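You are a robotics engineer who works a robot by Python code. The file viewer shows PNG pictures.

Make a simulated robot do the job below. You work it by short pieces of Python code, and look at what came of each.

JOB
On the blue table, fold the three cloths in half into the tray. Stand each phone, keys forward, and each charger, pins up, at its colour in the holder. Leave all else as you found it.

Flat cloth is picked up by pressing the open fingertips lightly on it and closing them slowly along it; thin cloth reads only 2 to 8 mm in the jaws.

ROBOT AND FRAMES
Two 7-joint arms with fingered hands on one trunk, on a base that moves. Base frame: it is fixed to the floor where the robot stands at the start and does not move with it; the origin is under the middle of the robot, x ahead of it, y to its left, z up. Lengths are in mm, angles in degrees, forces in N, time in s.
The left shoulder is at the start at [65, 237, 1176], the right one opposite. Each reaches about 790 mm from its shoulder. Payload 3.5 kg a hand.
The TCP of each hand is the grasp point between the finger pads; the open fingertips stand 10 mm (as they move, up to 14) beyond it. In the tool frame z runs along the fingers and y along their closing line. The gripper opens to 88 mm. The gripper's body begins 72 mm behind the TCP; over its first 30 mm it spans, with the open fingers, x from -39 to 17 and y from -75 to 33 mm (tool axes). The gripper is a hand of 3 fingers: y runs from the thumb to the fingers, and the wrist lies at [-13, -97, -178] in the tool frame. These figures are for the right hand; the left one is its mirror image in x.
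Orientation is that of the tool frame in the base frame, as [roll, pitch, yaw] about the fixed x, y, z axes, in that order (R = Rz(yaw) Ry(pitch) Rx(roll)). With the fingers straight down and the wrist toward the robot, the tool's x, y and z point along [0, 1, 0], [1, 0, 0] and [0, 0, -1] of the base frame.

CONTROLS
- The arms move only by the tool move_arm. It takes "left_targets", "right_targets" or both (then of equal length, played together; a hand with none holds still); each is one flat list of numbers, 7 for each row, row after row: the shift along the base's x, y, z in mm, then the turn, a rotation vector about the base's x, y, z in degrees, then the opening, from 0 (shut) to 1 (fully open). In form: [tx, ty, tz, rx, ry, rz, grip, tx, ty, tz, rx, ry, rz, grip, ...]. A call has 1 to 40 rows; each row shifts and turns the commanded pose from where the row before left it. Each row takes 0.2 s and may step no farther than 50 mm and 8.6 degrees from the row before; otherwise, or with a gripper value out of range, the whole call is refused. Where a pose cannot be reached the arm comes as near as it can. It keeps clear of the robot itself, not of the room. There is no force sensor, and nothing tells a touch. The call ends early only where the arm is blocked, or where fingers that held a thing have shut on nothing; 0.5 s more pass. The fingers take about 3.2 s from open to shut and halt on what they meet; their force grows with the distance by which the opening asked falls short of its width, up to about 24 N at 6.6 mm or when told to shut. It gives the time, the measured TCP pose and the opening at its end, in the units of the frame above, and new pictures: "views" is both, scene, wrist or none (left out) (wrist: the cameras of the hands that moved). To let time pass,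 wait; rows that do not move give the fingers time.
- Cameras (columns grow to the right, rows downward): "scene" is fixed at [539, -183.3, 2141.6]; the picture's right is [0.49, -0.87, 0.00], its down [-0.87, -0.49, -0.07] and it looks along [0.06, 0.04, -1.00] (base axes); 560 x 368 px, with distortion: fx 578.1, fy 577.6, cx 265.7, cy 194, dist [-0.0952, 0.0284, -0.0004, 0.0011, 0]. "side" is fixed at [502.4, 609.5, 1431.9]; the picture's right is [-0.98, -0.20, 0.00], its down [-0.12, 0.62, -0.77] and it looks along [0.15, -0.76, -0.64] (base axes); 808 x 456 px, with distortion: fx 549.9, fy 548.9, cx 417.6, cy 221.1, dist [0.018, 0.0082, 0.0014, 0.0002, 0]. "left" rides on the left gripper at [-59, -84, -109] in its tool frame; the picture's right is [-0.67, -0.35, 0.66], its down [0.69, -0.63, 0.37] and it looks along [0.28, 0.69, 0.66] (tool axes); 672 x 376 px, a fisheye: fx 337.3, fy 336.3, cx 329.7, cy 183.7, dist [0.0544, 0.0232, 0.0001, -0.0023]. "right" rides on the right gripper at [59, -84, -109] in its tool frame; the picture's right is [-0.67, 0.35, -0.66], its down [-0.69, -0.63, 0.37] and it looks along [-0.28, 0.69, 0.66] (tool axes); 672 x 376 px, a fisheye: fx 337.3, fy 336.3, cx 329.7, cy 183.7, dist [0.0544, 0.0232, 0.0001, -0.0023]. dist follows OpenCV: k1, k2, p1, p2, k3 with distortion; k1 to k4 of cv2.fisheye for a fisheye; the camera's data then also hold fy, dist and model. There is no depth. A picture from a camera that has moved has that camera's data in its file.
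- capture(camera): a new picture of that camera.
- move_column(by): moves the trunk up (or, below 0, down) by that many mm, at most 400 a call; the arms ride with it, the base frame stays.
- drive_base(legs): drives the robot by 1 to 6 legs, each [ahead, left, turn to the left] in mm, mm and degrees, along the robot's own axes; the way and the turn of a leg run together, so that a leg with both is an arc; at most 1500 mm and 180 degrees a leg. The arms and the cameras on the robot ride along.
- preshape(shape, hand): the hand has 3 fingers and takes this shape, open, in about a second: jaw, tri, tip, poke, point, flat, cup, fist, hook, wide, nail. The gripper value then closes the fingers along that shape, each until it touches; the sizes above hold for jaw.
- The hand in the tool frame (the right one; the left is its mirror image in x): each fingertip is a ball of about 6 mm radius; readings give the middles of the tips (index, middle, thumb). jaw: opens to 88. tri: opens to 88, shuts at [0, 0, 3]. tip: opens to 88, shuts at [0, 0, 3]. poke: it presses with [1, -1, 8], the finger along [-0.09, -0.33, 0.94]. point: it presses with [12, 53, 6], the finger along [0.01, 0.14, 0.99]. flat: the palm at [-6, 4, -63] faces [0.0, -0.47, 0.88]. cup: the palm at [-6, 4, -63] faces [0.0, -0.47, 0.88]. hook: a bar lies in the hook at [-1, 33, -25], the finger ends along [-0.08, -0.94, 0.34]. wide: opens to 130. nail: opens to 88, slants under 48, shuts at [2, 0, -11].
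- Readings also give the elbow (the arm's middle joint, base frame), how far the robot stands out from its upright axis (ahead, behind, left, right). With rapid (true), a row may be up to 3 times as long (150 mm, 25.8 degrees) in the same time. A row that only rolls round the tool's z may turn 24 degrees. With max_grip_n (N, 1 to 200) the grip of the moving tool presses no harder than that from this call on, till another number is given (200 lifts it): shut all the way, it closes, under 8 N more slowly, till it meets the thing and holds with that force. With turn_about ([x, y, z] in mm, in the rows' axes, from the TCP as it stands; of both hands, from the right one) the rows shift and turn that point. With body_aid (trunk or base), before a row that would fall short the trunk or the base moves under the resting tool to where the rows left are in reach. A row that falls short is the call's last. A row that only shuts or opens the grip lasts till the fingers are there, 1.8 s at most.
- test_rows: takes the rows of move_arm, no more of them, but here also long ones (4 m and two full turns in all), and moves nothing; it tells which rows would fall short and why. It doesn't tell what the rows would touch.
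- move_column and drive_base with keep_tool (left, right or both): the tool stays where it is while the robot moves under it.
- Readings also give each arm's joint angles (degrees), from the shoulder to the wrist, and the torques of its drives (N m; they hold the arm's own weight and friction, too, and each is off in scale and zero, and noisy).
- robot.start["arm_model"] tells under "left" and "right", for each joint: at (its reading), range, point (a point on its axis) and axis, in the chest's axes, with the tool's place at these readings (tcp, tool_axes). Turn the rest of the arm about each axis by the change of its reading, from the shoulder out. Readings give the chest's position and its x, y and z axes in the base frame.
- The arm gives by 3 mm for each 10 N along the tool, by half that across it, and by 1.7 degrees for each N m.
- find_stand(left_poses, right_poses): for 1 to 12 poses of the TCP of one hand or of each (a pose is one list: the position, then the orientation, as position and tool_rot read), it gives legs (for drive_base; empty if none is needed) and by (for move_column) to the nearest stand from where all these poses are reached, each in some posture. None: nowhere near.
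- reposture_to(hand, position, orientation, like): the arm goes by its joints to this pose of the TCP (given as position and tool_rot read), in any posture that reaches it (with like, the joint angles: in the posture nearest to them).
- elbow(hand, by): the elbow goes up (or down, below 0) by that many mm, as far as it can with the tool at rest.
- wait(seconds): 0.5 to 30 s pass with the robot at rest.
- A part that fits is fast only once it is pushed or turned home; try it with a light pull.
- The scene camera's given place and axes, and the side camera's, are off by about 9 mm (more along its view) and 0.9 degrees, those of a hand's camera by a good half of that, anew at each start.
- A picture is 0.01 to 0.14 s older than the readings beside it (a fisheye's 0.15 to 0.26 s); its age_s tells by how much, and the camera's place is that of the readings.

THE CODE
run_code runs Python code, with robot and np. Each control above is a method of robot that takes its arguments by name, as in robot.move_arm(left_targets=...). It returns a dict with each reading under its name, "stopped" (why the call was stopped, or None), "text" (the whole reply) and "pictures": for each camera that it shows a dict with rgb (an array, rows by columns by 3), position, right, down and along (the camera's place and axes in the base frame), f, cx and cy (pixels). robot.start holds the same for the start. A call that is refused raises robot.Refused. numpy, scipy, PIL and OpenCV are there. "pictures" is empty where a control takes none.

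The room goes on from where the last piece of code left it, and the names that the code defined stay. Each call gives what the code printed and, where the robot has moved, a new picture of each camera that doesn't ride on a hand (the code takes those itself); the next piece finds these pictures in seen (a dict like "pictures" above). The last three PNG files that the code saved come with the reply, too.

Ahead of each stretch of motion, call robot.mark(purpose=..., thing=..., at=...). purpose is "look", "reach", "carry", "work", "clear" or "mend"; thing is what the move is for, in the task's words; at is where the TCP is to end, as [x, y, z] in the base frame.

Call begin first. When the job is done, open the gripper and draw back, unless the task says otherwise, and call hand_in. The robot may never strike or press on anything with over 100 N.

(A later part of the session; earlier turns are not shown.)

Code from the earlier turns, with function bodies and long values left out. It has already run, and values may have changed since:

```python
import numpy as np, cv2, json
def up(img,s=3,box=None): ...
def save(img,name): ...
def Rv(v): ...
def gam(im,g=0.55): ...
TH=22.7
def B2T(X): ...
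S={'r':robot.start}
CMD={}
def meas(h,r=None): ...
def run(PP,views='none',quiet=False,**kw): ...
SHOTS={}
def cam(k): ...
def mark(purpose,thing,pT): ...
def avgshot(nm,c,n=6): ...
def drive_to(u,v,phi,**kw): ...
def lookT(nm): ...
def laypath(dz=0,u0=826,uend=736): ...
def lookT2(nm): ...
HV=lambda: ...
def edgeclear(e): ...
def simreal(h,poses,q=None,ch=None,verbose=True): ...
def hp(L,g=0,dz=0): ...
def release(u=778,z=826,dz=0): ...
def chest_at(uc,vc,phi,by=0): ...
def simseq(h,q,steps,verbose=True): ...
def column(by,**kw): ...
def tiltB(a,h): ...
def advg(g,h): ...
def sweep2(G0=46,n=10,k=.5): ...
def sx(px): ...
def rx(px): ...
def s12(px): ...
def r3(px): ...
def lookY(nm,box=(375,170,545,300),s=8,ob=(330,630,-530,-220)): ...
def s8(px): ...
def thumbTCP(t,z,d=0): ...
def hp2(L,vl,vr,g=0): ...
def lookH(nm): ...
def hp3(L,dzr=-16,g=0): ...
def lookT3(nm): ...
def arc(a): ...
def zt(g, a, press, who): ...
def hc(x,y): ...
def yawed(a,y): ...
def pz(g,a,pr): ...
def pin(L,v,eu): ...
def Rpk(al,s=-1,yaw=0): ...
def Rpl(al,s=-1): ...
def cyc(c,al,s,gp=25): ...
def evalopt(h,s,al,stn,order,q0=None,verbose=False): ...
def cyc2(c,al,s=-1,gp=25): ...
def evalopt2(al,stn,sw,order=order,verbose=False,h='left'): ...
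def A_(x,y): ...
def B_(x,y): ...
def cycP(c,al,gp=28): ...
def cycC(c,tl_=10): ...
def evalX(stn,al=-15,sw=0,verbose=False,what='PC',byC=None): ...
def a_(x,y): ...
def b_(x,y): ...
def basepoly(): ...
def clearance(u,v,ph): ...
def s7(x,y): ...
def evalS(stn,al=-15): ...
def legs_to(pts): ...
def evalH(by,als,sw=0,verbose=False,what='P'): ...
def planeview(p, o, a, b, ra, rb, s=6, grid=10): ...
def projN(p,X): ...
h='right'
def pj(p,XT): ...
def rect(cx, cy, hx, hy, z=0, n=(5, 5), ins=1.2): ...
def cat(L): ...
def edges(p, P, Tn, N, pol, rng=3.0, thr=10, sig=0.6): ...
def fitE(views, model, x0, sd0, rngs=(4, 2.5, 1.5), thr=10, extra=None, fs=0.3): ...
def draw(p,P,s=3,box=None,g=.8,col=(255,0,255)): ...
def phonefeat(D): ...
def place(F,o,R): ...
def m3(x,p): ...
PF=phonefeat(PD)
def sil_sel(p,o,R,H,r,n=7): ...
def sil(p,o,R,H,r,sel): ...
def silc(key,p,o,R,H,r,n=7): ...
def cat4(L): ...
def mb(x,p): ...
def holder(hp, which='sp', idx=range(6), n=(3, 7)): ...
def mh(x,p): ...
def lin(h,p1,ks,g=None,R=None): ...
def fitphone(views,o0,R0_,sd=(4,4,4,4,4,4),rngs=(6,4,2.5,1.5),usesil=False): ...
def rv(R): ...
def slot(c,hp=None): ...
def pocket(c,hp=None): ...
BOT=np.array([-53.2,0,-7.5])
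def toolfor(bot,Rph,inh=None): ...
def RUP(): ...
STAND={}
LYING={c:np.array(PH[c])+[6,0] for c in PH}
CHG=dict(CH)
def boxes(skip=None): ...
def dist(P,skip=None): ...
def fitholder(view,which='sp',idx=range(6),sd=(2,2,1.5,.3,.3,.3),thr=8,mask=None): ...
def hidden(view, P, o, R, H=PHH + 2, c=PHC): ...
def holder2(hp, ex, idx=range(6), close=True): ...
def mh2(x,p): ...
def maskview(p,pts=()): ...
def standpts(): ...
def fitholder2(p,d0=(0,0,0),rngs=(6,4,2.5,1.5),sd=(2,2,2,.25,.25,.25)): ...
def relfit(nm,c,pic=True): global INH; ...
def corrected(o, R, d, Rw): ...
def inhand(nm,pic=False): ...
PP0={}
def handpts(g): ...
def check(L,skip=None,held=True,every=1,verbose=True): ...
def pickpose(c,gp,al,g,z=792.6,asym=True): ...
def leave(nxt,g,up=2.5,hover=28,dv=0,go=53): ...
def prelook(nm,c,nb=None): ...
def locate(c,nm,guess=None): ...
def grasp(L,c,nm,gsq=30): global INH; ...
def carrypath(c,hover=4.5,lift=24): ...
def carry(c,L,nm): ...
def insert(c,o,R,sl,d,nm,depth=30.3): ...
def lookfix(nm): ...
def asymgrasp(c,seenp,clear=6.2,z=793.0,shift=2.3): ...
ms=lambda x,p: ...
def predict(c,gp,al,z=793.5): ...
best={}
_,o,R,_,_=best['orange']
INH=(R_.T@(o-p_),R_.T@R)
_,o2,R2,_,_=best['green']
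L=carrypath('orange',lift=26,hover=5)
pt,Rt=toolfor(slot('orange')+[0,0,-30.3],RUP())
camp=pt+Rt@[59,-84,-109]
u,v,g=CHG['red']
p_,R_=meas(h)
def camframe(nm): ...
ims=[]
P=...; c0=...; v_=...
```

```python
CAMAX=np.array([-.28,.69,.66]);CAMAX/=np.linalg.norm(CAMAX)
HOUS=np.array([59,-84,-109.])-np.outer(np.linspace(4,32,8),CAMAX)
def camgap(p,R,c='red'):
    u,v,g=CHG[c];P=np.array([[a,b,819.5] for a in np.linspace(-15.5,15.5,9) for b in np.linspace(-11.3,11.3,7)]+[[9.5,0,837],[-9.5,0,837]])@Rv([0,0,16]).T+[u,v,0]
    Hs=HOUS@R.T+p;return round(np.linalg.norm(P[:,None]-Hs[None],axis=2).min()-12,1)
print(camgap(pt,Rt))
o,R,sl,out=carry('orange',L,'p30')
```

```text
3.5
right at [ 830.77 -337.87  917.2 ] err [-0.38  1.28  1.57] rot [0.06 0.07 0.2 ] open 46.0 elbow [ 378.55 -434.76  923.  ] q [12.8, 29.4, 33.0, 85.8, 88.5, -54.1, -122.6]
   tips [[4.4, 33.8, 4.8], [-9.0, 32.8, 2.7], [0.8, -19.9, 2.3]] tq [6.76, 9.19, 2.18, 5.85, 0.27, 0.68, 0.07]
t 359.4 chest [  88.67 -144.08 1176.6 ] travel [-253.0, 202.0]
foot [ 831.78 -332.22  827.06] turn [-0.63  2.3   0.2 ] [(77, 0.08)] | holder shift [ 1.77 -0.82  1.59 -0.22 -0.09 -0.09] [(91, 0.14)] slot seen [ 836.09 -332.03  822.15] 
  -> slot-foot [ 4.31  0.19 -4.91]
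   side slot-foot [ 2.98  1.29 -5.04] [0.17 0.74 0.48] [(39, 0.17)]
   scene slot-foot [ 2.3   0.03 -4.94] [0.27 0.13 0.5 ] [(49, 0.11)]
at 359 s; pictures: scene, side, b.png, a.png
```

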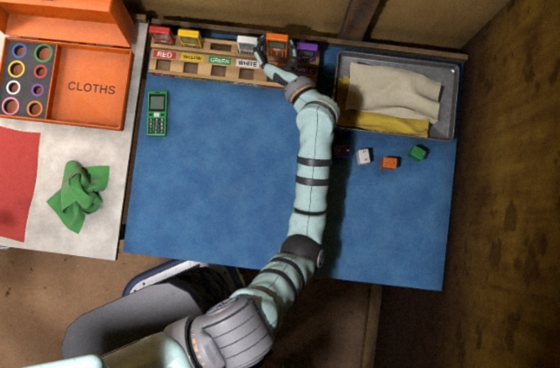

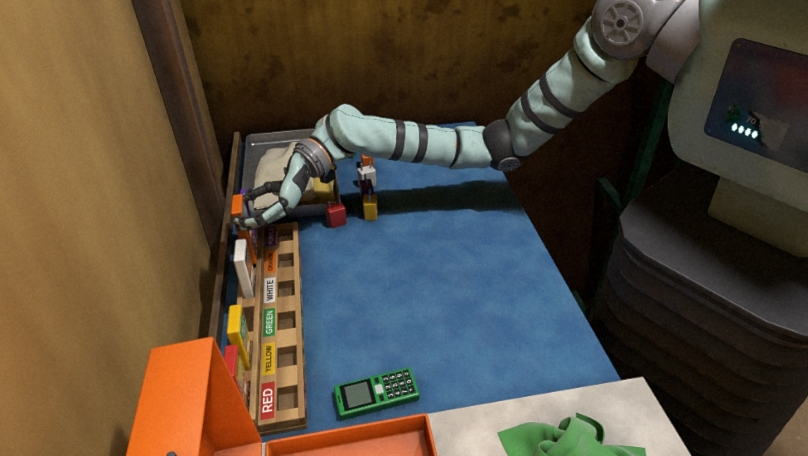

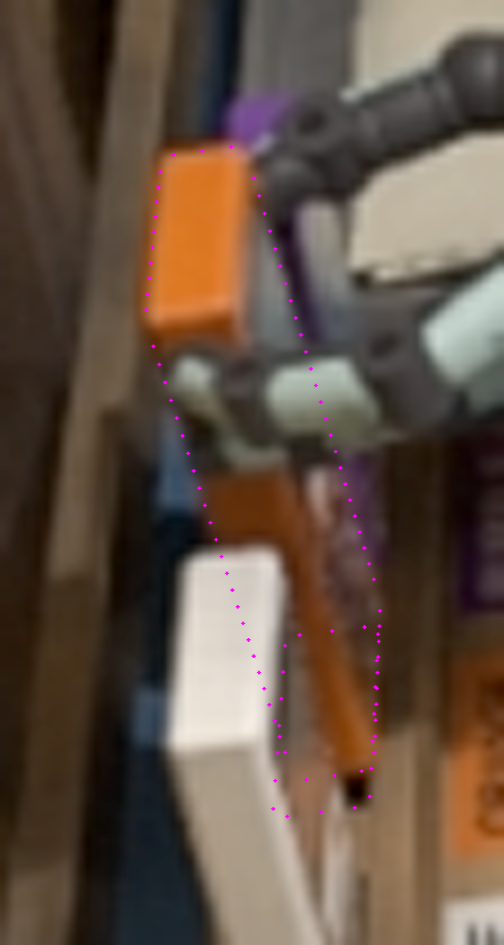

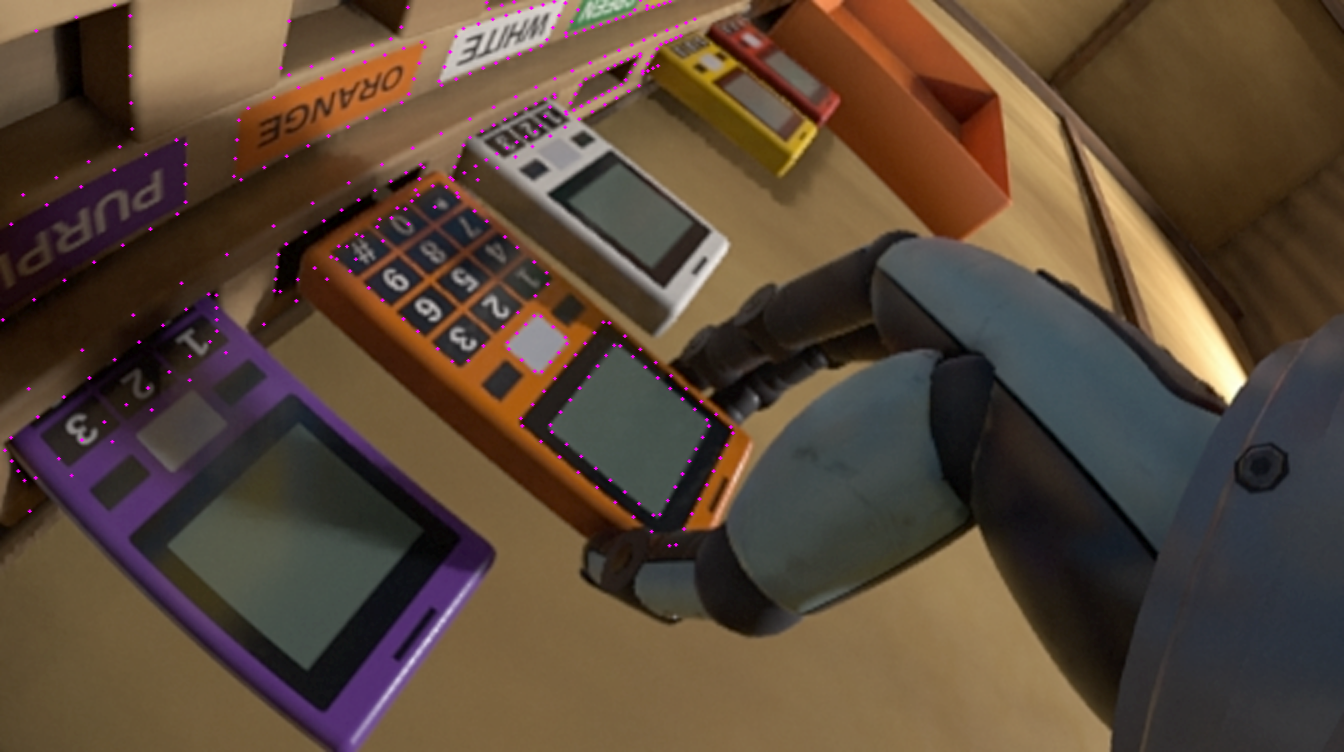

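```python
foot=o+R@BOT;gap=foot[2]-sl[2]
p1,R1,g=corrected(o,R,np.array([3.0,0.3,0]),Rv([0,2.3,0])@RUP())
r=run({h:[(p1+[0,0,-max(0,gap-2.8)],R1,g),(p1+[0,0,-gap+1],R1,g),(p1+[0,0,-gap-2.5],R1,g),(p1+[0,0,-gap-7],R1,g)]})
o2,R2,x=inhand('p31',True);print(camgap(*meas(h)))
```

```text
right at [ 833.8  -338.92  904.6 ] err [-0.32  0.9   0.96] rot [-0.08  0.34 -0.05] open 46.0 elbow [ 378.63 -429.38  921.  ] q [13.3, 28.6, 33.2, 83.4, 89.4, -53.1, -125.5]
   tips [[4.4, 33.8, 4.8], [-9.0, 32.8, 2.7], [0.8, -19.9, 2.3]] tq [6.46, 9.06, 2.51, 6.04, 0.32, 0.55, 0.08]
t 360.6 chest [  88.84 -143.93 1176.6 ] travel [-253.0, 202.0]
moved in hand [ 0.14  0.08 -0.01 -0.02 -0.14 -0.04] [(74, 0.1)] foot [ 834.69 -332.45  814.51] turn [-0.16  2.44 -0.3 ]
27.2
at 361 s; pictures: scene, side, a.png
```

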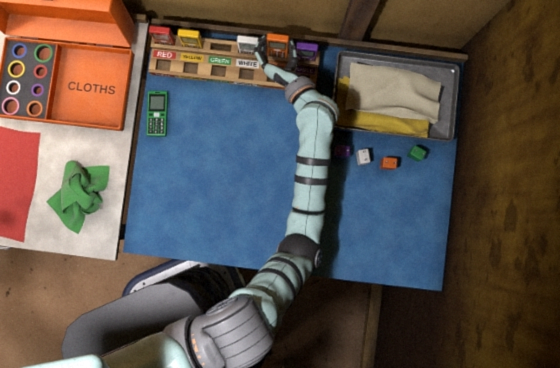

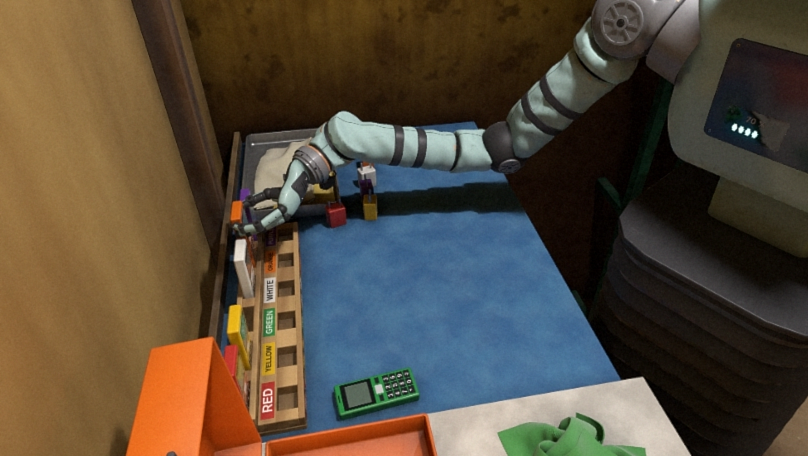

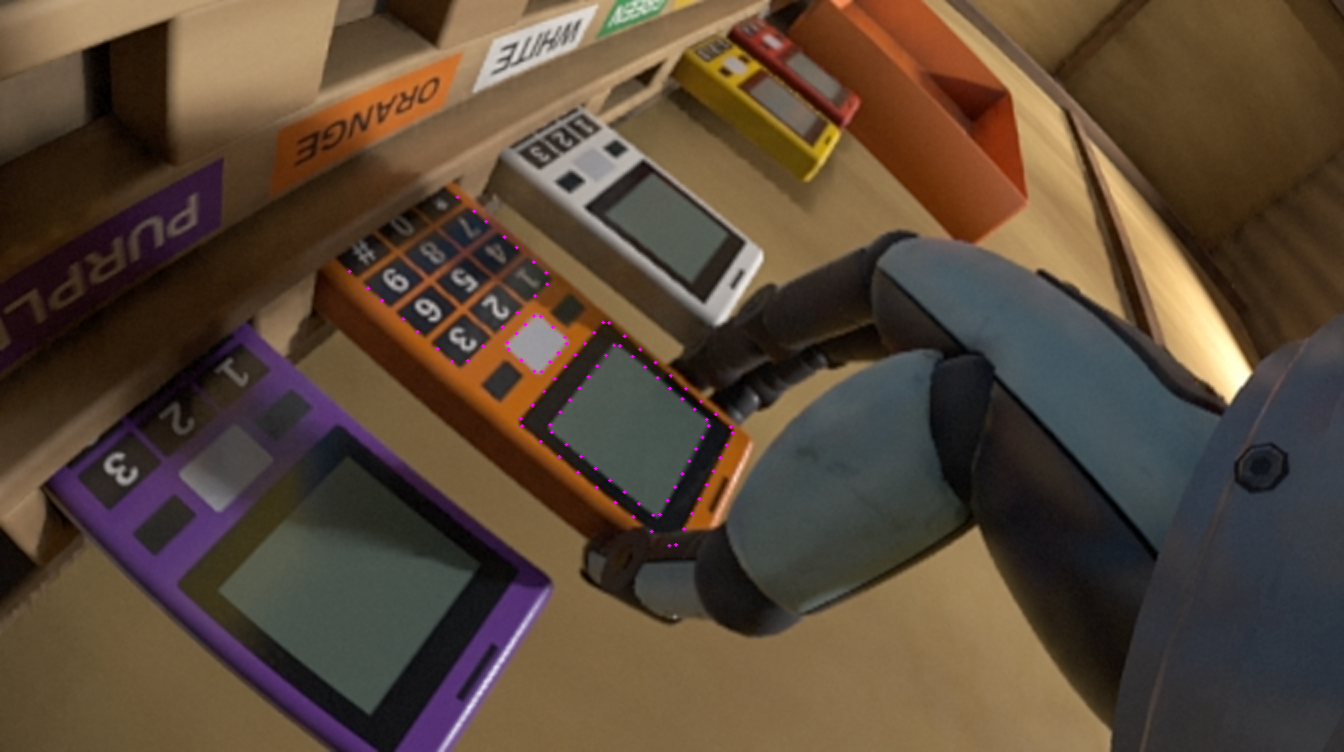

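```python
p0,R0_,g=CMD[h];foot=o2+R2@BOT
L=[]
for k in(.25,.55,.8,.95,1):
    Q=Rv([0,1.2*k,0]);L.append((foot+np.array([-.5*k,0,-22.2*k])+Q@(p0-foot),Q@R0_,g))
err=meas(h)[0]-p0
print([camgap(p+err,R_) for p,R_,_ in L]);check(L,'orange')
```

```text
[np.float64(21.4), np.float64(15.7), np.float64(10.9), np.float64(8.0), np.float64(7.0)]
[ 834. -340.  898.] 30 e 0 d 483 m 44 el [ 381. -426.  920.] obj (0, 'back') hand (5, 'st_purple') cam (35, 'ch_red')
[ 835. -340.  891.] 30 e 0 d 487 m 43 el [ 381. -424.  920.] obj (0, 'back') hand (4, 'st_purple') cam (29, 'ch_red')
[ 835. -340.  886.] 30 e 0 d 489 m 42 el [ 381. -423.  919.] obj (0, 'back') hand (4, 'st_purple') cam (25, 'ch_red')
[ 835. -340.  883.] 30 e 0 d 491 m 41 el [ 382. -422.  919.] obj (0, 'back') hand (4, 'st_purple') cam (22, 'ch_red')
[ 835. -340.  881.] 30 e 0 d 492 m 41 el [ 382. -421.  919.] obj (0, 'back') hand (3, 'st_purple') cam (21, 'ch_red')
at 361 s; pictures: none, as the robot has not moved
```

```python
r=run({h:L});o3,R3,x=inhand('p32',True);STAND['orange']=1
avgshot('p32','side',6);save(gam(up(SHOTS['p32_side']['rgb'][160:240,300:390],10),.6),'b.png')
```

```text
right at [ 834.47 -338.88  882.5 ] err [-1.02  0.94  1.07] rot [-0.09  0.18  0.01] open 46.0 elbow [ 379.29 -425.21  919.  ] q [13.8, 27.8, 33.0, 79.8, 90.9, -52.7, -129.4]
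   tips [[4.4, 33.8, 4.8], [-9.0, 32.8, 2.7], [-0.4, -20.6, 1.8]] tq [6.95, 8.13, 1.84, 5.58, 0.15, 0.59, 0.07]
t 361.9 chest [  88.3  -143.92 1176.6 ] travel [-253.0, 202.0]
moved in hand [ 0.45 -0.27  0.06 -0.13 -0.64  0.39] [(65, 0.12)] foot [ 834.5  -332.83  792.52] turn [-0.28  2.98  0.19]
at 362 s; pictures: scene, side, a.png, b.png
```

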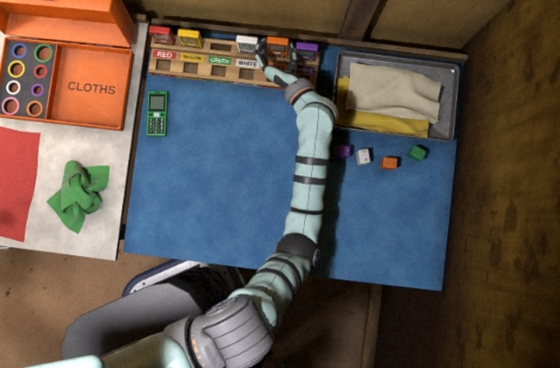

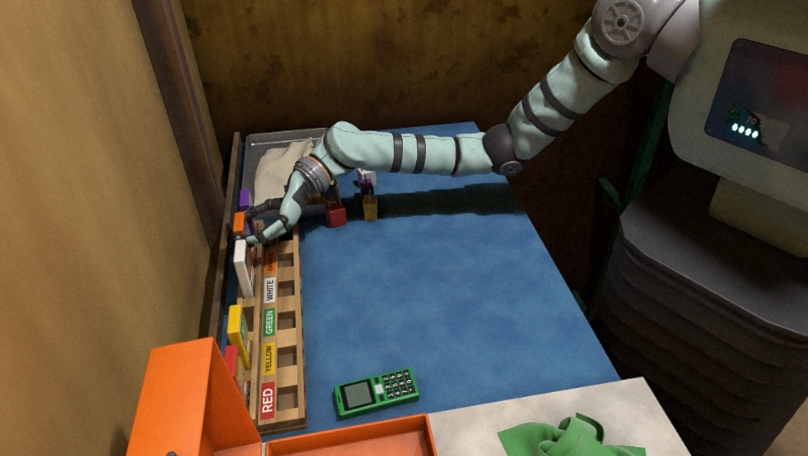

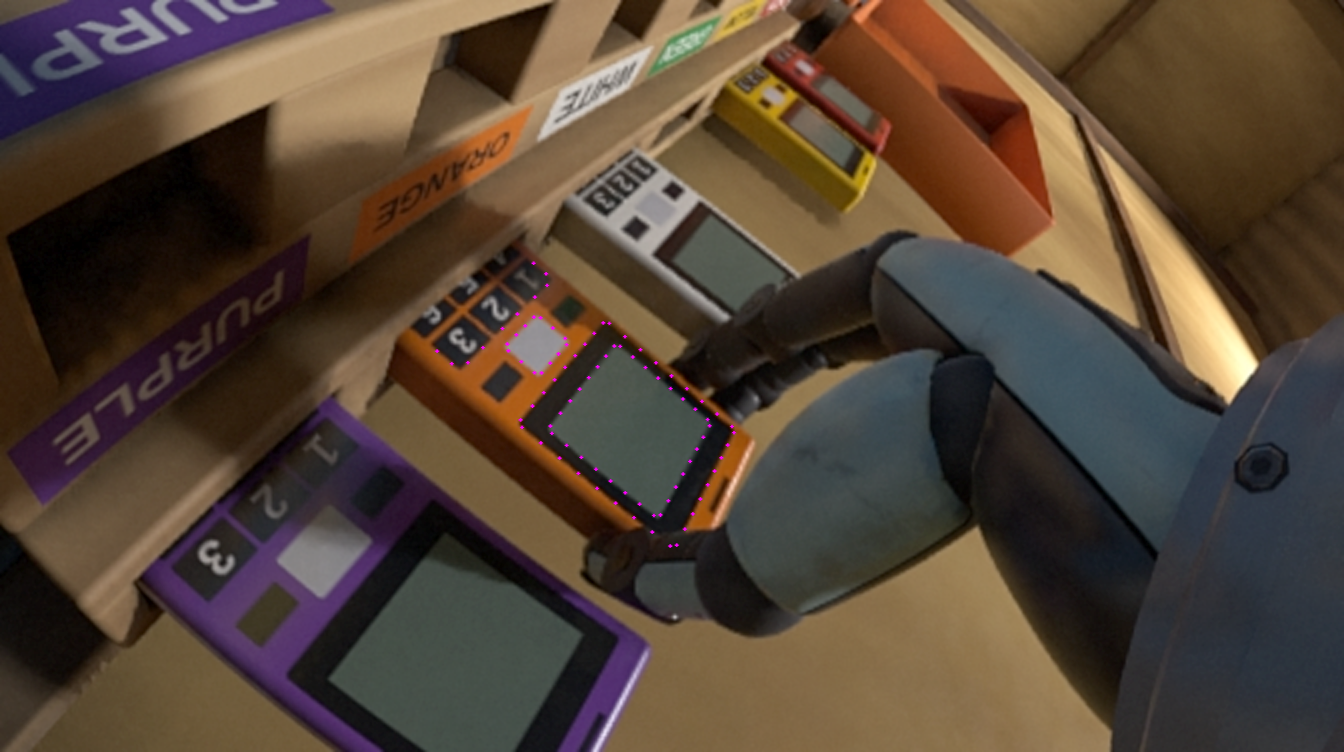

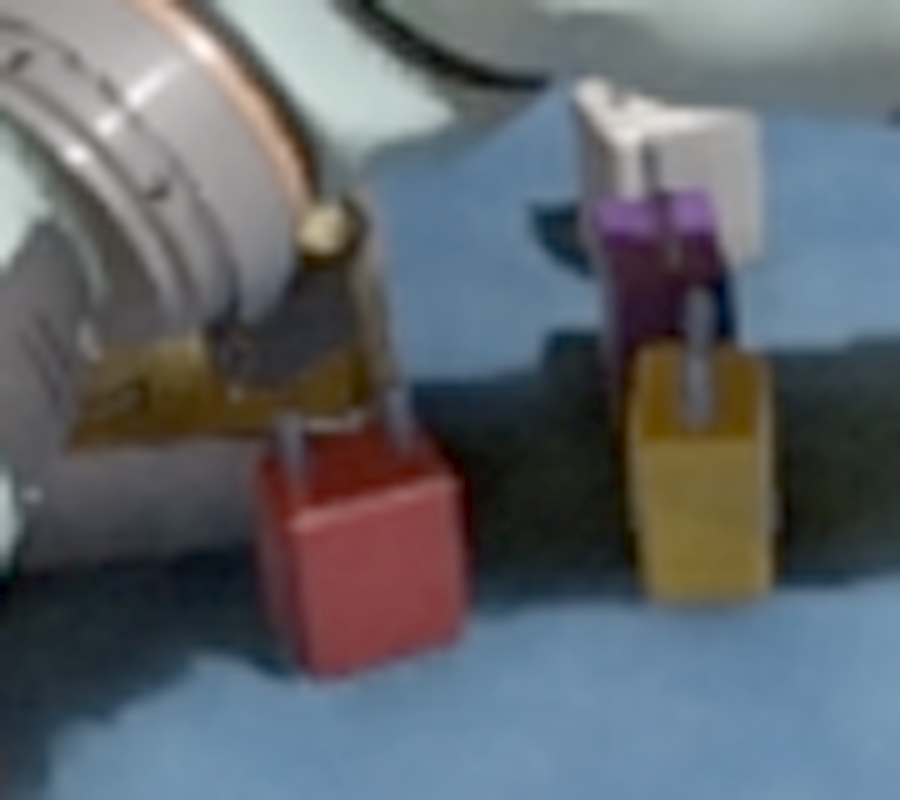

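```python
avgshot('p32','scene',6);print(locate('green','p32',PP0['green']),PP0['green'])
nx=pickpose('green',32,-6,54,z=792.6,asym=False);print(nx[0])
L=leave(nx,54,up=0,hover=22,dv=6.4,go=50.5)
p0,R0_,_=CMD[h]
L=[(p0+[-.3,3.2,0],R0_,35),(p0+[-.8,6.4,0],R0_,40),(p0+[-1,6.4,0],R0_,45.5),(p0+[-1.5,6.4,0],R0_,50.5),(p0+[-3.5,6.4,.8],R0_,50.5),(p0+[-12,6.4,3],R0_,50.5)]+L[5:]
L.append(L[-1]);print([camgap(p+err,R_) for p,R_,_ in L[:10]]);check(L[3:],held=False,skip='orange')
P=handpts(54)@nx[1].T+nx[0];print('leftmost',[(z0,P[(P[:,2]>z0)&(P[:,2]<z0+10)][:,1].max().round(1)) for z0 in range(780,880,10) if ((P[:,2]>z0)&(P[:,2]<z0+10)).any()])
```

```text
green [667.3  -64.2    5.35] [(108, 0.13), (100, 0.16)]
[667.3  -64.2    5.35] [667.8  -63.6    5.35]
[699.66 -60.61 792.6 ]
[np.float64(6.8), np.float64(7.1), np.float64(7.1), np.float64(7.2), np.float64(8.4), np.float64(10.2), np.float64(23.3), np.float64(46.4), np.float64(76.7), np.float64(107.6)]
[ 834. -333.  881.] 50 e 0 d 489 m 42 el [ 380. -421.  918.] obj  hand (3, 'st_white') cam (22, 'ch_red')
[ 832. -333.  882.] 50 e 0 d 488 m 42 el [ 378. -421.  917.] obj  hand (3, 'st_white') cam (22, 'ch_red')
[ 823. -333.  884.] 50 e 0 d 479 m 44 el [ 370. -425.  915.] obj  hand (6, 'st_white') cam (23, 'ch_red')
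[ 807. -331.  888.] 50 e 0 d 463 m 51 el [ 358. -438.  914.] obj  hand (13, 'st_white') cam (32, 'ch_red')
[ 795. -316.  890.] 51 e 0 d 448 m 52 el [ 357. -449.  919.] obj  hand (18, 'st_white') cam (50, 'ch_red')
[ 785. -291.  891.] 51 e 0 d 438 m 48 el [ 368. -454.  926.] obj  hand (27, 'st_white') cam (77, 'ch_red')
[ 776. -266.  891.] 51 e 0 d 431 m 47 el [ 383. -455.  935.] obj  hand (36, 'st_white') cam (107, 'ch_red')
[ 766. -241.  892.] 52 e 0 d 430 m 46 el [ 402. -452.  945.] obj  hand (46, 'st_white') cam (137, 'ch_red')
[ 756. -215.  892.] 52 e 0 d 433 m 47 el [ 422. -447.  957.] obj  hand (55, 'st_white') cam (164, 'table')
[ 747. -189.  888.] 52 e 0 d 442 m 50 el [ 440. -436.  967.] obj  hand (63, 'st_yellow') cam (173, 'table')
[ 737. -163.  878.] 53 e 0 d 456 m 54 el [ 456. -420.  974.] obj  hand (65, 'front') cam (176, 'table')
[ 727. -136.  867.] 53 e 0 d 473 m 59 el [ 470. -400.  981.] obj  hand (58, 'front') cam (176, 'table')
[ 718. -110.  857.] 53 e 0 d 492 m 61 el [ 482. -376.  987.] obj  hand (50, 'green') cam (175, 'table')
[708. -84. 846.] 54 e 0 d 514 m 58 el [ 492. -349.  993.] obj  hand (41, 'green') cam (173, 'table')
[701. -65. 834.] 54 e 0 d 533 m 56 el [ 497. -324.  999.] obj  hand (23, 'box') cam (164, 'green')
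[700. -61. 820.] 54 e 0 d 544 m 54 el [ 498. -313. 1000.] obj  hand (16, 'green') cam (152, 'green')
[700. -61. 815.] 54 e 0 d 548 m 53 el [ 498. -309. 1000.] obj  hand (11, 'green') cam (147, 'green')
[700. -61. 815.] 54 e 0 d 548 m 53 el [ 498. -309. 1000.] obj  hand (11, 'green') cam (147, 'green')
[700. -61. 815.] 54 e 0 d 548 m 53 el [ 498. -309. 1000.] obj  hand (11, 'green') cam (147, 'green')
leftmost [(780, np.float64(-26.9)), (790, np.float64(-15.8)), (800, np.float64(-105.0)), (810, np.float64(-11.1)), (820, np.float64(-12.6)), (830, np.float64(-105.6)), (860, np.float64(-25.5)), (870, np.float64(-86.0))]
at 362 s; pictures: none, as the robot has not moved
```

```python
ims=[]
for k,s in(('p28_right',2),('p29_right',2),('p22_right',2)):
    v_=cam(k);P=np.array([[u,v,z] for u in np.arange(480,760,10.) for v,z in((-15,800),(-25,780))]+[[u,3,832] for u in np.arange(613,803,10.)])
    ims.append(draw(v_,P,2,box=(150,0,560,190),g=.6))
save(np.vstack(ims),'a.png')
v_=cam('p32_scene');save(draw(v_,P,5,box=(90,40,190,200),g=.7),'b.png')
```

```text
at 362 s; pictures: a.png, b.png
```

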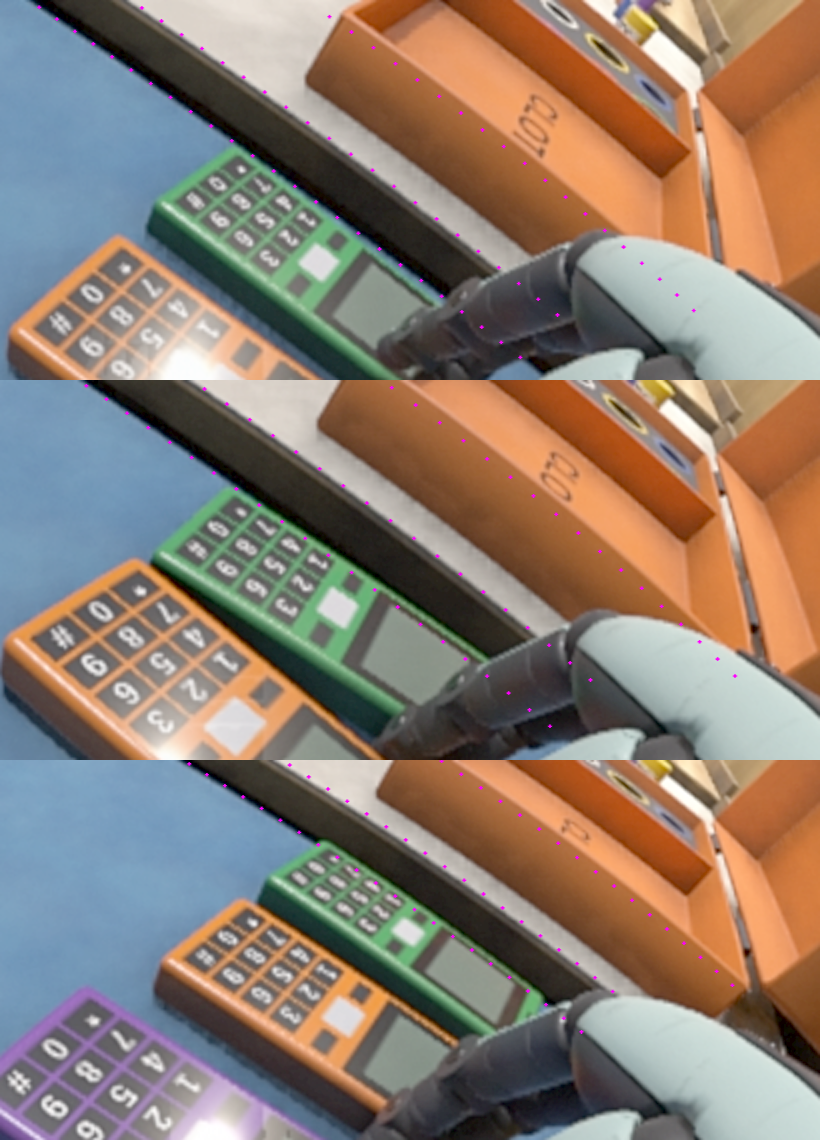

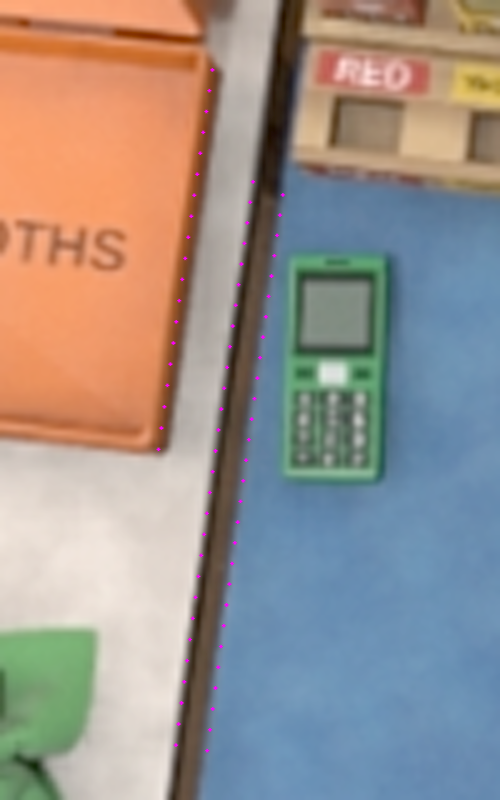

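```python
def fitstand(nm,c,zmin=826):
    vw=cam(nm+'_right');maskview(vw);Ru=RUP();o0=slot(c)+[0,0,-30.5]-Ru@BOT
    F=place(PF,o0,Ru);k=F[0][:,2]>zmin
    def m(x,p): return place(tuple(a[k] for a in PF),o0+x[:3],Rv(x[3:])@Ru)
    x,s,res=fitE([vw],m,np.zeros(6),(3,3,3,3,3,3),rngs=(6,4,2.5,1.5));return x,s,res,m(x,vw)[0],vw
for nm in('p30','p31','p32'):
    for c in('white','purple'):
        x,s,res,P,vw=fitstand(nm,c);print(nm,c,x,res)
```

```text
p30 white [ 1.93  0.46  1.13  1.68 -1.91  6.23] [(62, 0.22)]
p30 purple [ 1.99 -1.09  1.41 -0.06 -0.79  0.53] [(50, 0.18)]
p31 white [ 1.26 -1.98 -0.18 -0.18  0.11 -1.01] [(77, 0.09)]
p31 purple [ 0.74 -1.59  0.07 -0.04 -0.38  0.71] [(51, 0.2)]
p32 white [ 1.48  0.19 -0.09 -0.76  0.07 -1.2 ] [(45, 0.07)]
p32 purple [ 0.69 -1.44 -0.   -0.01 -0.45  0.6 ] [(46, 0.16)]
at 362 s; pictures: none, as the robot has not moved
```

```python
u,v,yw=PP0['green'];Rt=Rpk(-6,1,1.5)
side_v=lambda uu: v+np.tan(np.radians(yw))*(uu-u)+23.1/np.cos(np.radians(yw))
pt=np.array([u+31,0,792.6]);mid=Rt@np.array([-9.3,46.1,2.8]);pt[1]=side_v(pt[0]+mid[0])+6.5-mid[1]-1.6;print(pt,side_v(pt[0]+mid[0]))
nx=(pt,Rt)
L=leave(nx,80,up=0,hover=26,dv=6.4,go=50.5)
p0,R0_,_=CMD[h]
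L=[(p0+[-2.2,3.2,0],R0_,35),(p0+[-4.2,6.2,0],R0_,40),(p0+[-6,6.2,0],R0_,45),(p0+[-9,6.2,.5],R0_,49.5),(p0+[-16,6.2,3],R0_,50.5)]+L[5:]
L.append(L[-1]);print([camgap(p+err,R_) for p,R_,_ in L[:10]]);check(L[3:],held=False,skip='orange')
```

```text
[698.8  -78.19 792.6 ] -36.76817103380809
[np.float64(7.1), np.float64(7.8), np.float64(8.4), np.float64(8.2), np.float64(10.2), np.float64(23.3), np.float64(46.2), np.float64(76.1), np.float64(106.3), np.float64(136.0)]
[ 826. -334.  882.] 50 e 0 d 483 m 43 el [ 373. -423.  915.] obj  hand (4, 'st_white') cam (20, 'ch_red')
[ 819. -334.  884.] 50 e 0 d 476 m 45 el [ 366. -426.  913.] obj  hand (8, 'st_purple') cam (23, 'ch_red')
[ 807. -331.  888.] 50 e 0 d 463 m 50 el [ 358. -437.  914.] obj  hand (14, 'st_white') cam (32, 'ch_red')
[ 795. -317.  890.] 52 e 0 d 448 m 52 el [ 357. -448.  918.] obj  hand (18, 'st_white') cam (49, 'ch_red')
[ 785. -294.  891.] 55 e 0 d 437 m 48 el [ 366. -453.  925.] obj  hand (27, 'st_white') cam (76, 'ch_red')
[ 775. -270.  891.] 58 e 0 d 430 m 46 el [ 380. -454.  933.] obj  hand (36, 'st_white') cam (105, 'ch_red')
[ 766. -247.  892.] 61 e 0 d 428 m 46 el [ 397. -452.  942.] obj  hand (46, 'st_white') cam (134, 'ch_red')
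[ 756. -223.  893.] 64 e 0 d 431 m 46 el [ 416. -448.  953.] obj  hand (56, 'st_white') cam (162, 'ch_red')
[ 746. -199.  888.] 66 e 0 d 438 m 49 el [ 434. -439.  963.] obj  hand (63, 'st_yellow') cam (173, 'table')
[ 736. -174.  879.] 69 e 0 d 450 m 52 el [ 449. -425.  970.] obj  hand (66, 'front') cam (176, 'table')
[ 727. -149.  869.] 72 e 0 d 465 m 57 el [ 463. -408.  976.] obj  hand (60, 'front') cam (177, 'table')
[ 717. -124.  859.] 75 e 0 d 483 m 62 el [ 475. -387.  982.] obj  hand (53, 'front') cam (177, 'table')
[ 707. -100.  849.] 78 e 0 d 502 m 60 el [ 485. -364.  987.] obj  hand (44, 'green') cam (176, 'table')
[700. -82. 837.] 80 e 0 d 520 m 57 el [ 491. -343.  991.] obj  hand (29, 'box') cam (169, 'table')
[699. -78. 824.] 80 e 0 d 531 m 56 el [ 491. -333.  991.] obj  hand (21, 'green') cam (158, 'table')
[699. -78. 819.] 80 e 0 d 535 m 55 el [ 491. -330.  990.] obj  hand (15, 'green') cam (153, 'table')
[699. -78. 819.] 80 e 0 d 535 m 55 el [ 491. -330.  990.] obj  hand (15, 'green') cam (153, 'table')
[699. -78. 819.] 80 e 0 d 535 m 55 el [ 491. -330.  990.] obj  hand (15, 'green') cam (153, 'table')
at 362 s; pictures: none, as the robot has not moved
```

```python
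mark('reach','green phone',tuple(nx[0]));r=run({h:L});seenp=prelook('p33','green')
vw=cam('p33_right');P=np.array([[u,v,z] for u in np.arange(560,760,10.) for v,z in((-16,800),(-24,780))])
save(draw(vw,P,2,box=(0,0,672,376),g=.7),'a.png')
avgshot('p33','scene',6);avgshot('p33','side',6);save(gam(up(SHOTS['p33_scene']['rgb'][10:150,110:350],5),.8),'b.png')
```

```text
right at [699.08 -77.15 820.  ] err [0.28 1.03 1.4 ] rot [0.09 0.3  0.09] open 80.8 elbow [ 478.57 -309.67  975.  ] q [42.3, 25.6, 1.2, 62.8, 90.8, -103.5, -25.1]
   tips [[4.9, 45.3, 3.1], [-10.0, 45.7, 3.0], [0.5, -46.4, 2.0]] tq [12.59, 5.76, 2.23, 4.75, 0.31, 0.33, 0.06]
t 366.9 chest [  89.17 -142.88 1176.2 ] travel [-253.0, 202.0]
green [669.41 -65.33 794.78] [0.12 0.02 5.64] [(81, 0.1)]
at 367 s; pictures: scene, side, a.png, b.png
```

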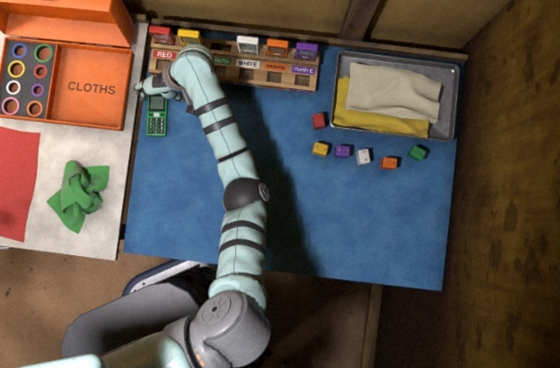

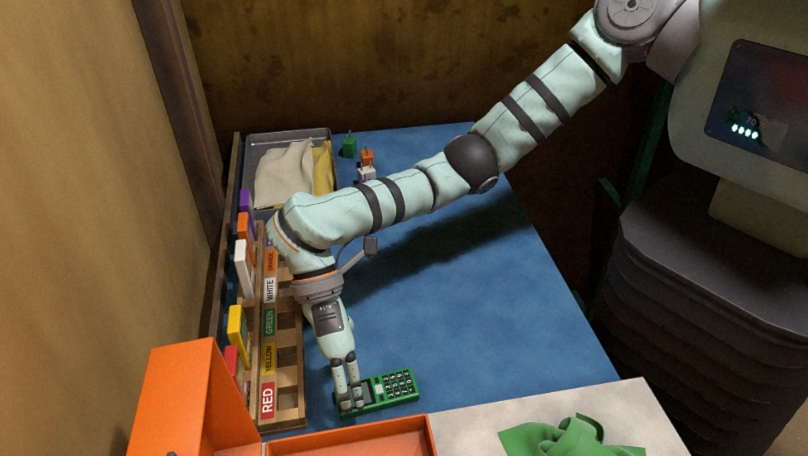

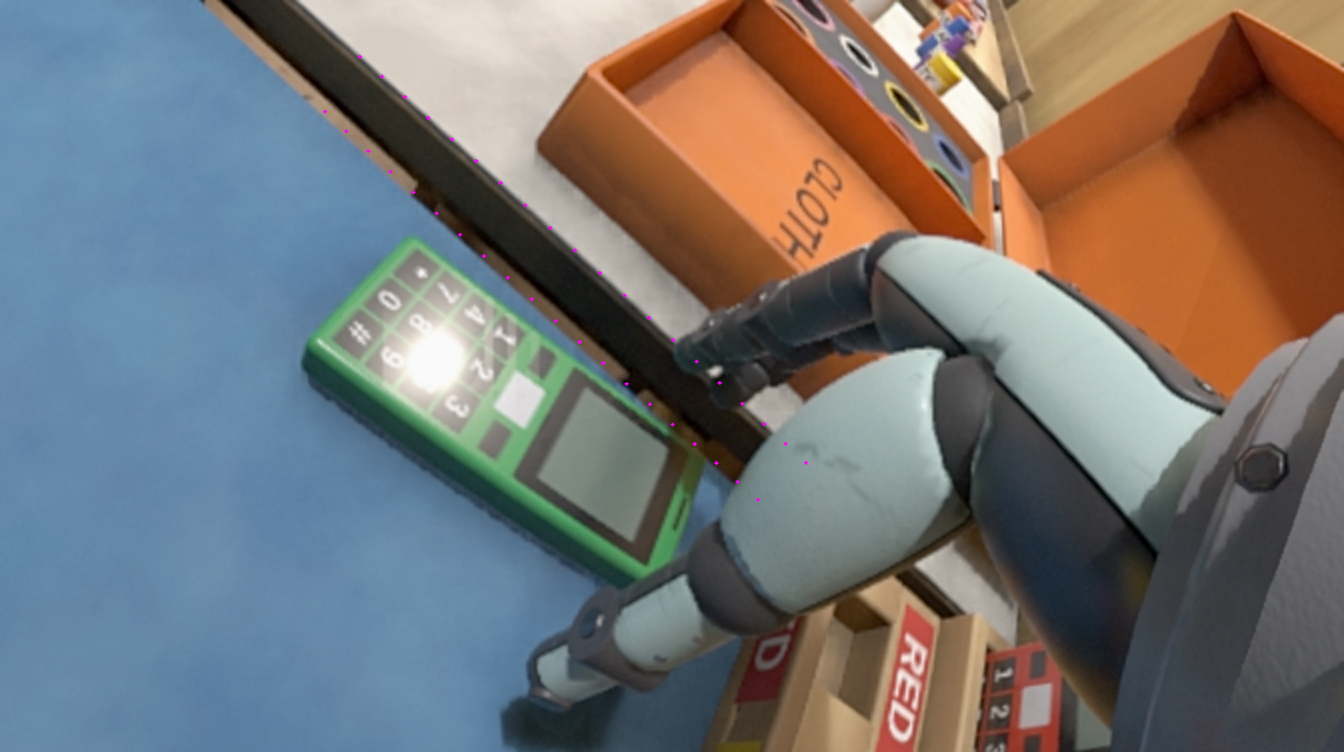

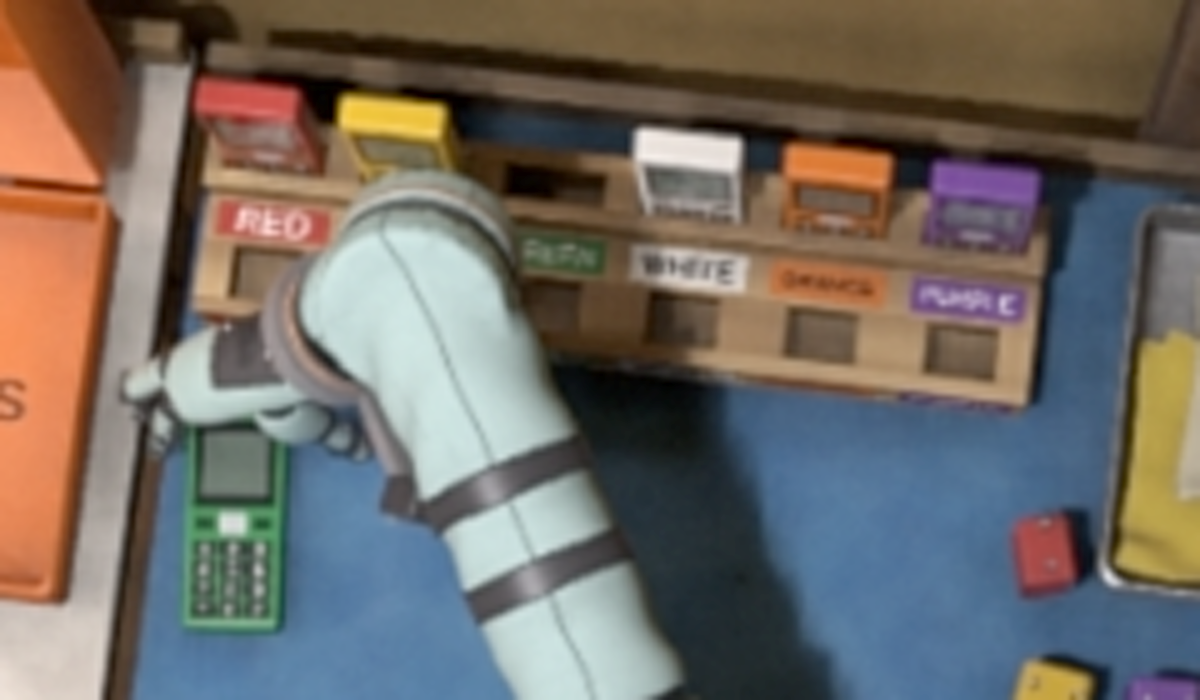

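```python
def fingerplane(nm,xp=5,pose=None):
    vw=cam(nm+'_right');p_,R_=pose or meas(h)
    ys=np.arange(10,75,.125);zs=np.arange(-50,15,.125);Y,Z=np.meshgrid(ys,zs)
    P=np.c_[np.full(Y.size,xp),Y.ravel(),Z.ravel()]@R_.T+p_;q=pj(vw,P).reshape(Y.shape+(2,)).astype(np.float32)
    im=gam(cv2.remap(vw['rgb'],q[...,0],q[...,1],cv2.INTER_CUBIC),.55).copy()
    for y in range(10,75,10): cv2.line(im,(int((y-10)*8),0),(int((y-10)*8),im.shape[0]),(0,255,0),1);cv2.putText(im,str(y),(int((y-10)*8)+2,12),0,.45,(255,255,0),1)
    for z in range(-50,15,10): cv2.line(im,(0,int((z+50)*8)),(im.shape[1],int((z+50)*8)),(0,255,0),1);cv2.putText(im,str(z),(2,int((z+50)*8)+14),0,.45,(255,255,0),1)
    return im
def poseof(nm):
    c0,Rc=camframe(nm);c1,R1=camframe('p33');p_,R_=P33;Rt=Rc@R1.T@R_;return c0-Rt@(R_.T@(c1-p_)),Rt
P33=meas(h)
save(np.hstack([fingerplane('p33'),fingerplane('p21',pose=poseof('p21')),fingerplane('p25',pose=poseof('p25'))]),'a.png')
```

```text
at 367 s; pictures: a.png
```

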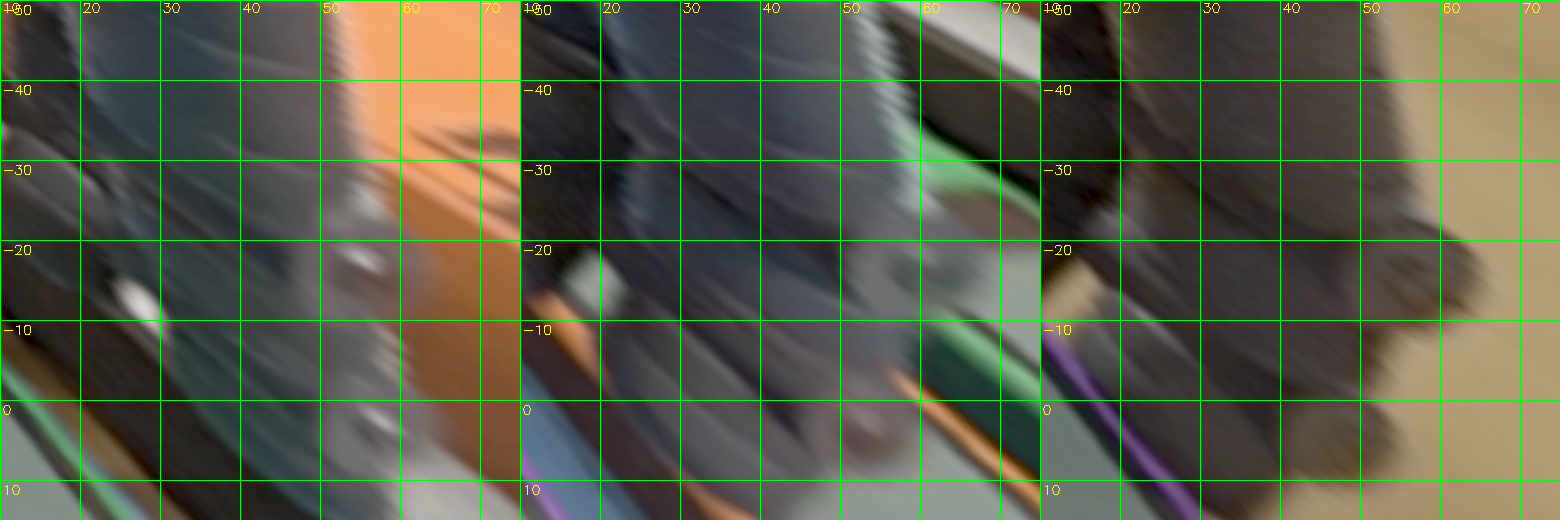

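```python
p0,R0_,g0=CMD[h];pa=p0+[1.2,.3,0];pa[2]=792.0
L=[(p0+(pa-p0)*[min(1,k*2.5),min(1,k*2.5),k],R0_,g0) for k in(.22,.52,.78,.94,1)]
L+=[(pa+[0,-d,0],R0_,g0) for d in(3,7.5,11.5,12.5,12.5)]
r=run({h:L});PP0['green']=np.array([669.5,-69.5,.5]);seenp=prelook('p34','green')
```

```text
right at [699.61 -89.62 793.  ] err [-0.4   0.76  1.  ] rot [0.09 0.3  0.09] open 79.8 elbow [ 473.87 -313.12  969.  ] q [40.9, 25.3, 1.8, 59.5, 89.4, -100.4, -30.7]
   tips [[4.9, 45.3, 3.1], [-10.0, 45.7, 3.0], [0.5, -46.4, 2.0]] tq [12.33, 5.6, 2.04, 4.97, 0.31, 0.32, 0.07]
t 369.2 chest [  89.22 -143.01 1176.2 ] travel [-253.0, 202.0]
green [669.38 -68.03 793.21] [ 0.02 -0.08 -0.6 ] [(10, 0.06)]
at 369 s; pictures: scene, side, a.png
```

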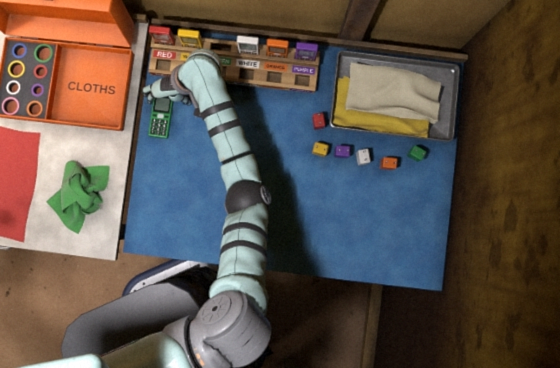

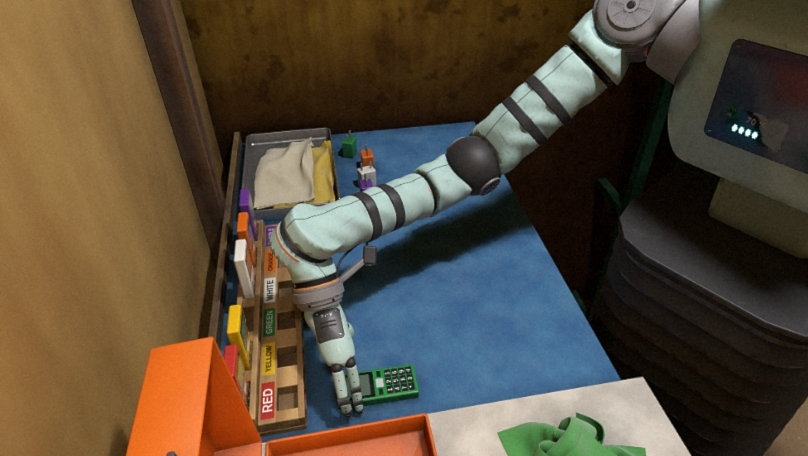

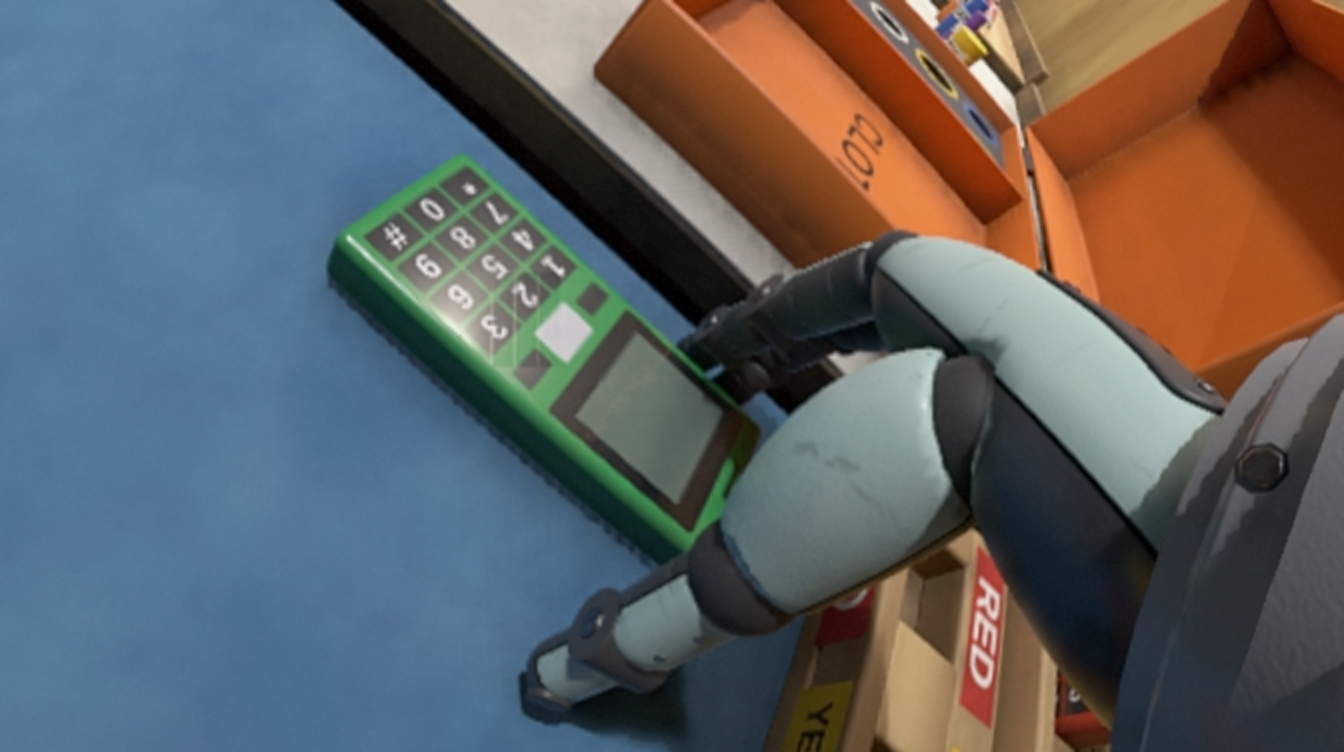

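```python
vw=cam('p34_right');maskview(vw)
def multifit(vw,gs):
    B=[]
    for u,v,y in gs:
        o,R,s,res,m=fitphone([vw],np.array([u,v,794.5]),Rv([0,0,y]),sd=(3,4,2,2,2,4),rngs=(9,6,4,2.5,1.5));B.append((res[0][0]/(1+5*(res[0][1] or 9)),o,R,res,m(vw)))
    b=max(B,key=lambda t:t[0]);print(b[1],rv(b[2]),b[3]);return b
b=multifit(vw,[(669,v,y) for v in(-72,-76) for y in(0,-3)]);save(draw(vw,b[4],2,box=(0,0,672,376)),'a.png')
o,R=b[1],b[2];p_,R_=meas(h)
for t in S['r']['right_fingertips']: print(R.T@(p_+R_@np.array(t)-o))
```

```text
[666.06 -74.8  794.65] [ 0.06 -0.18 -0.94] [(88, 0.09)]
[26.57 30.75 -4.23]
[41.35 31.81 -5.81]
[ 35.11 -60.66  -3.71]
at 369 s; pictures: a.png
```

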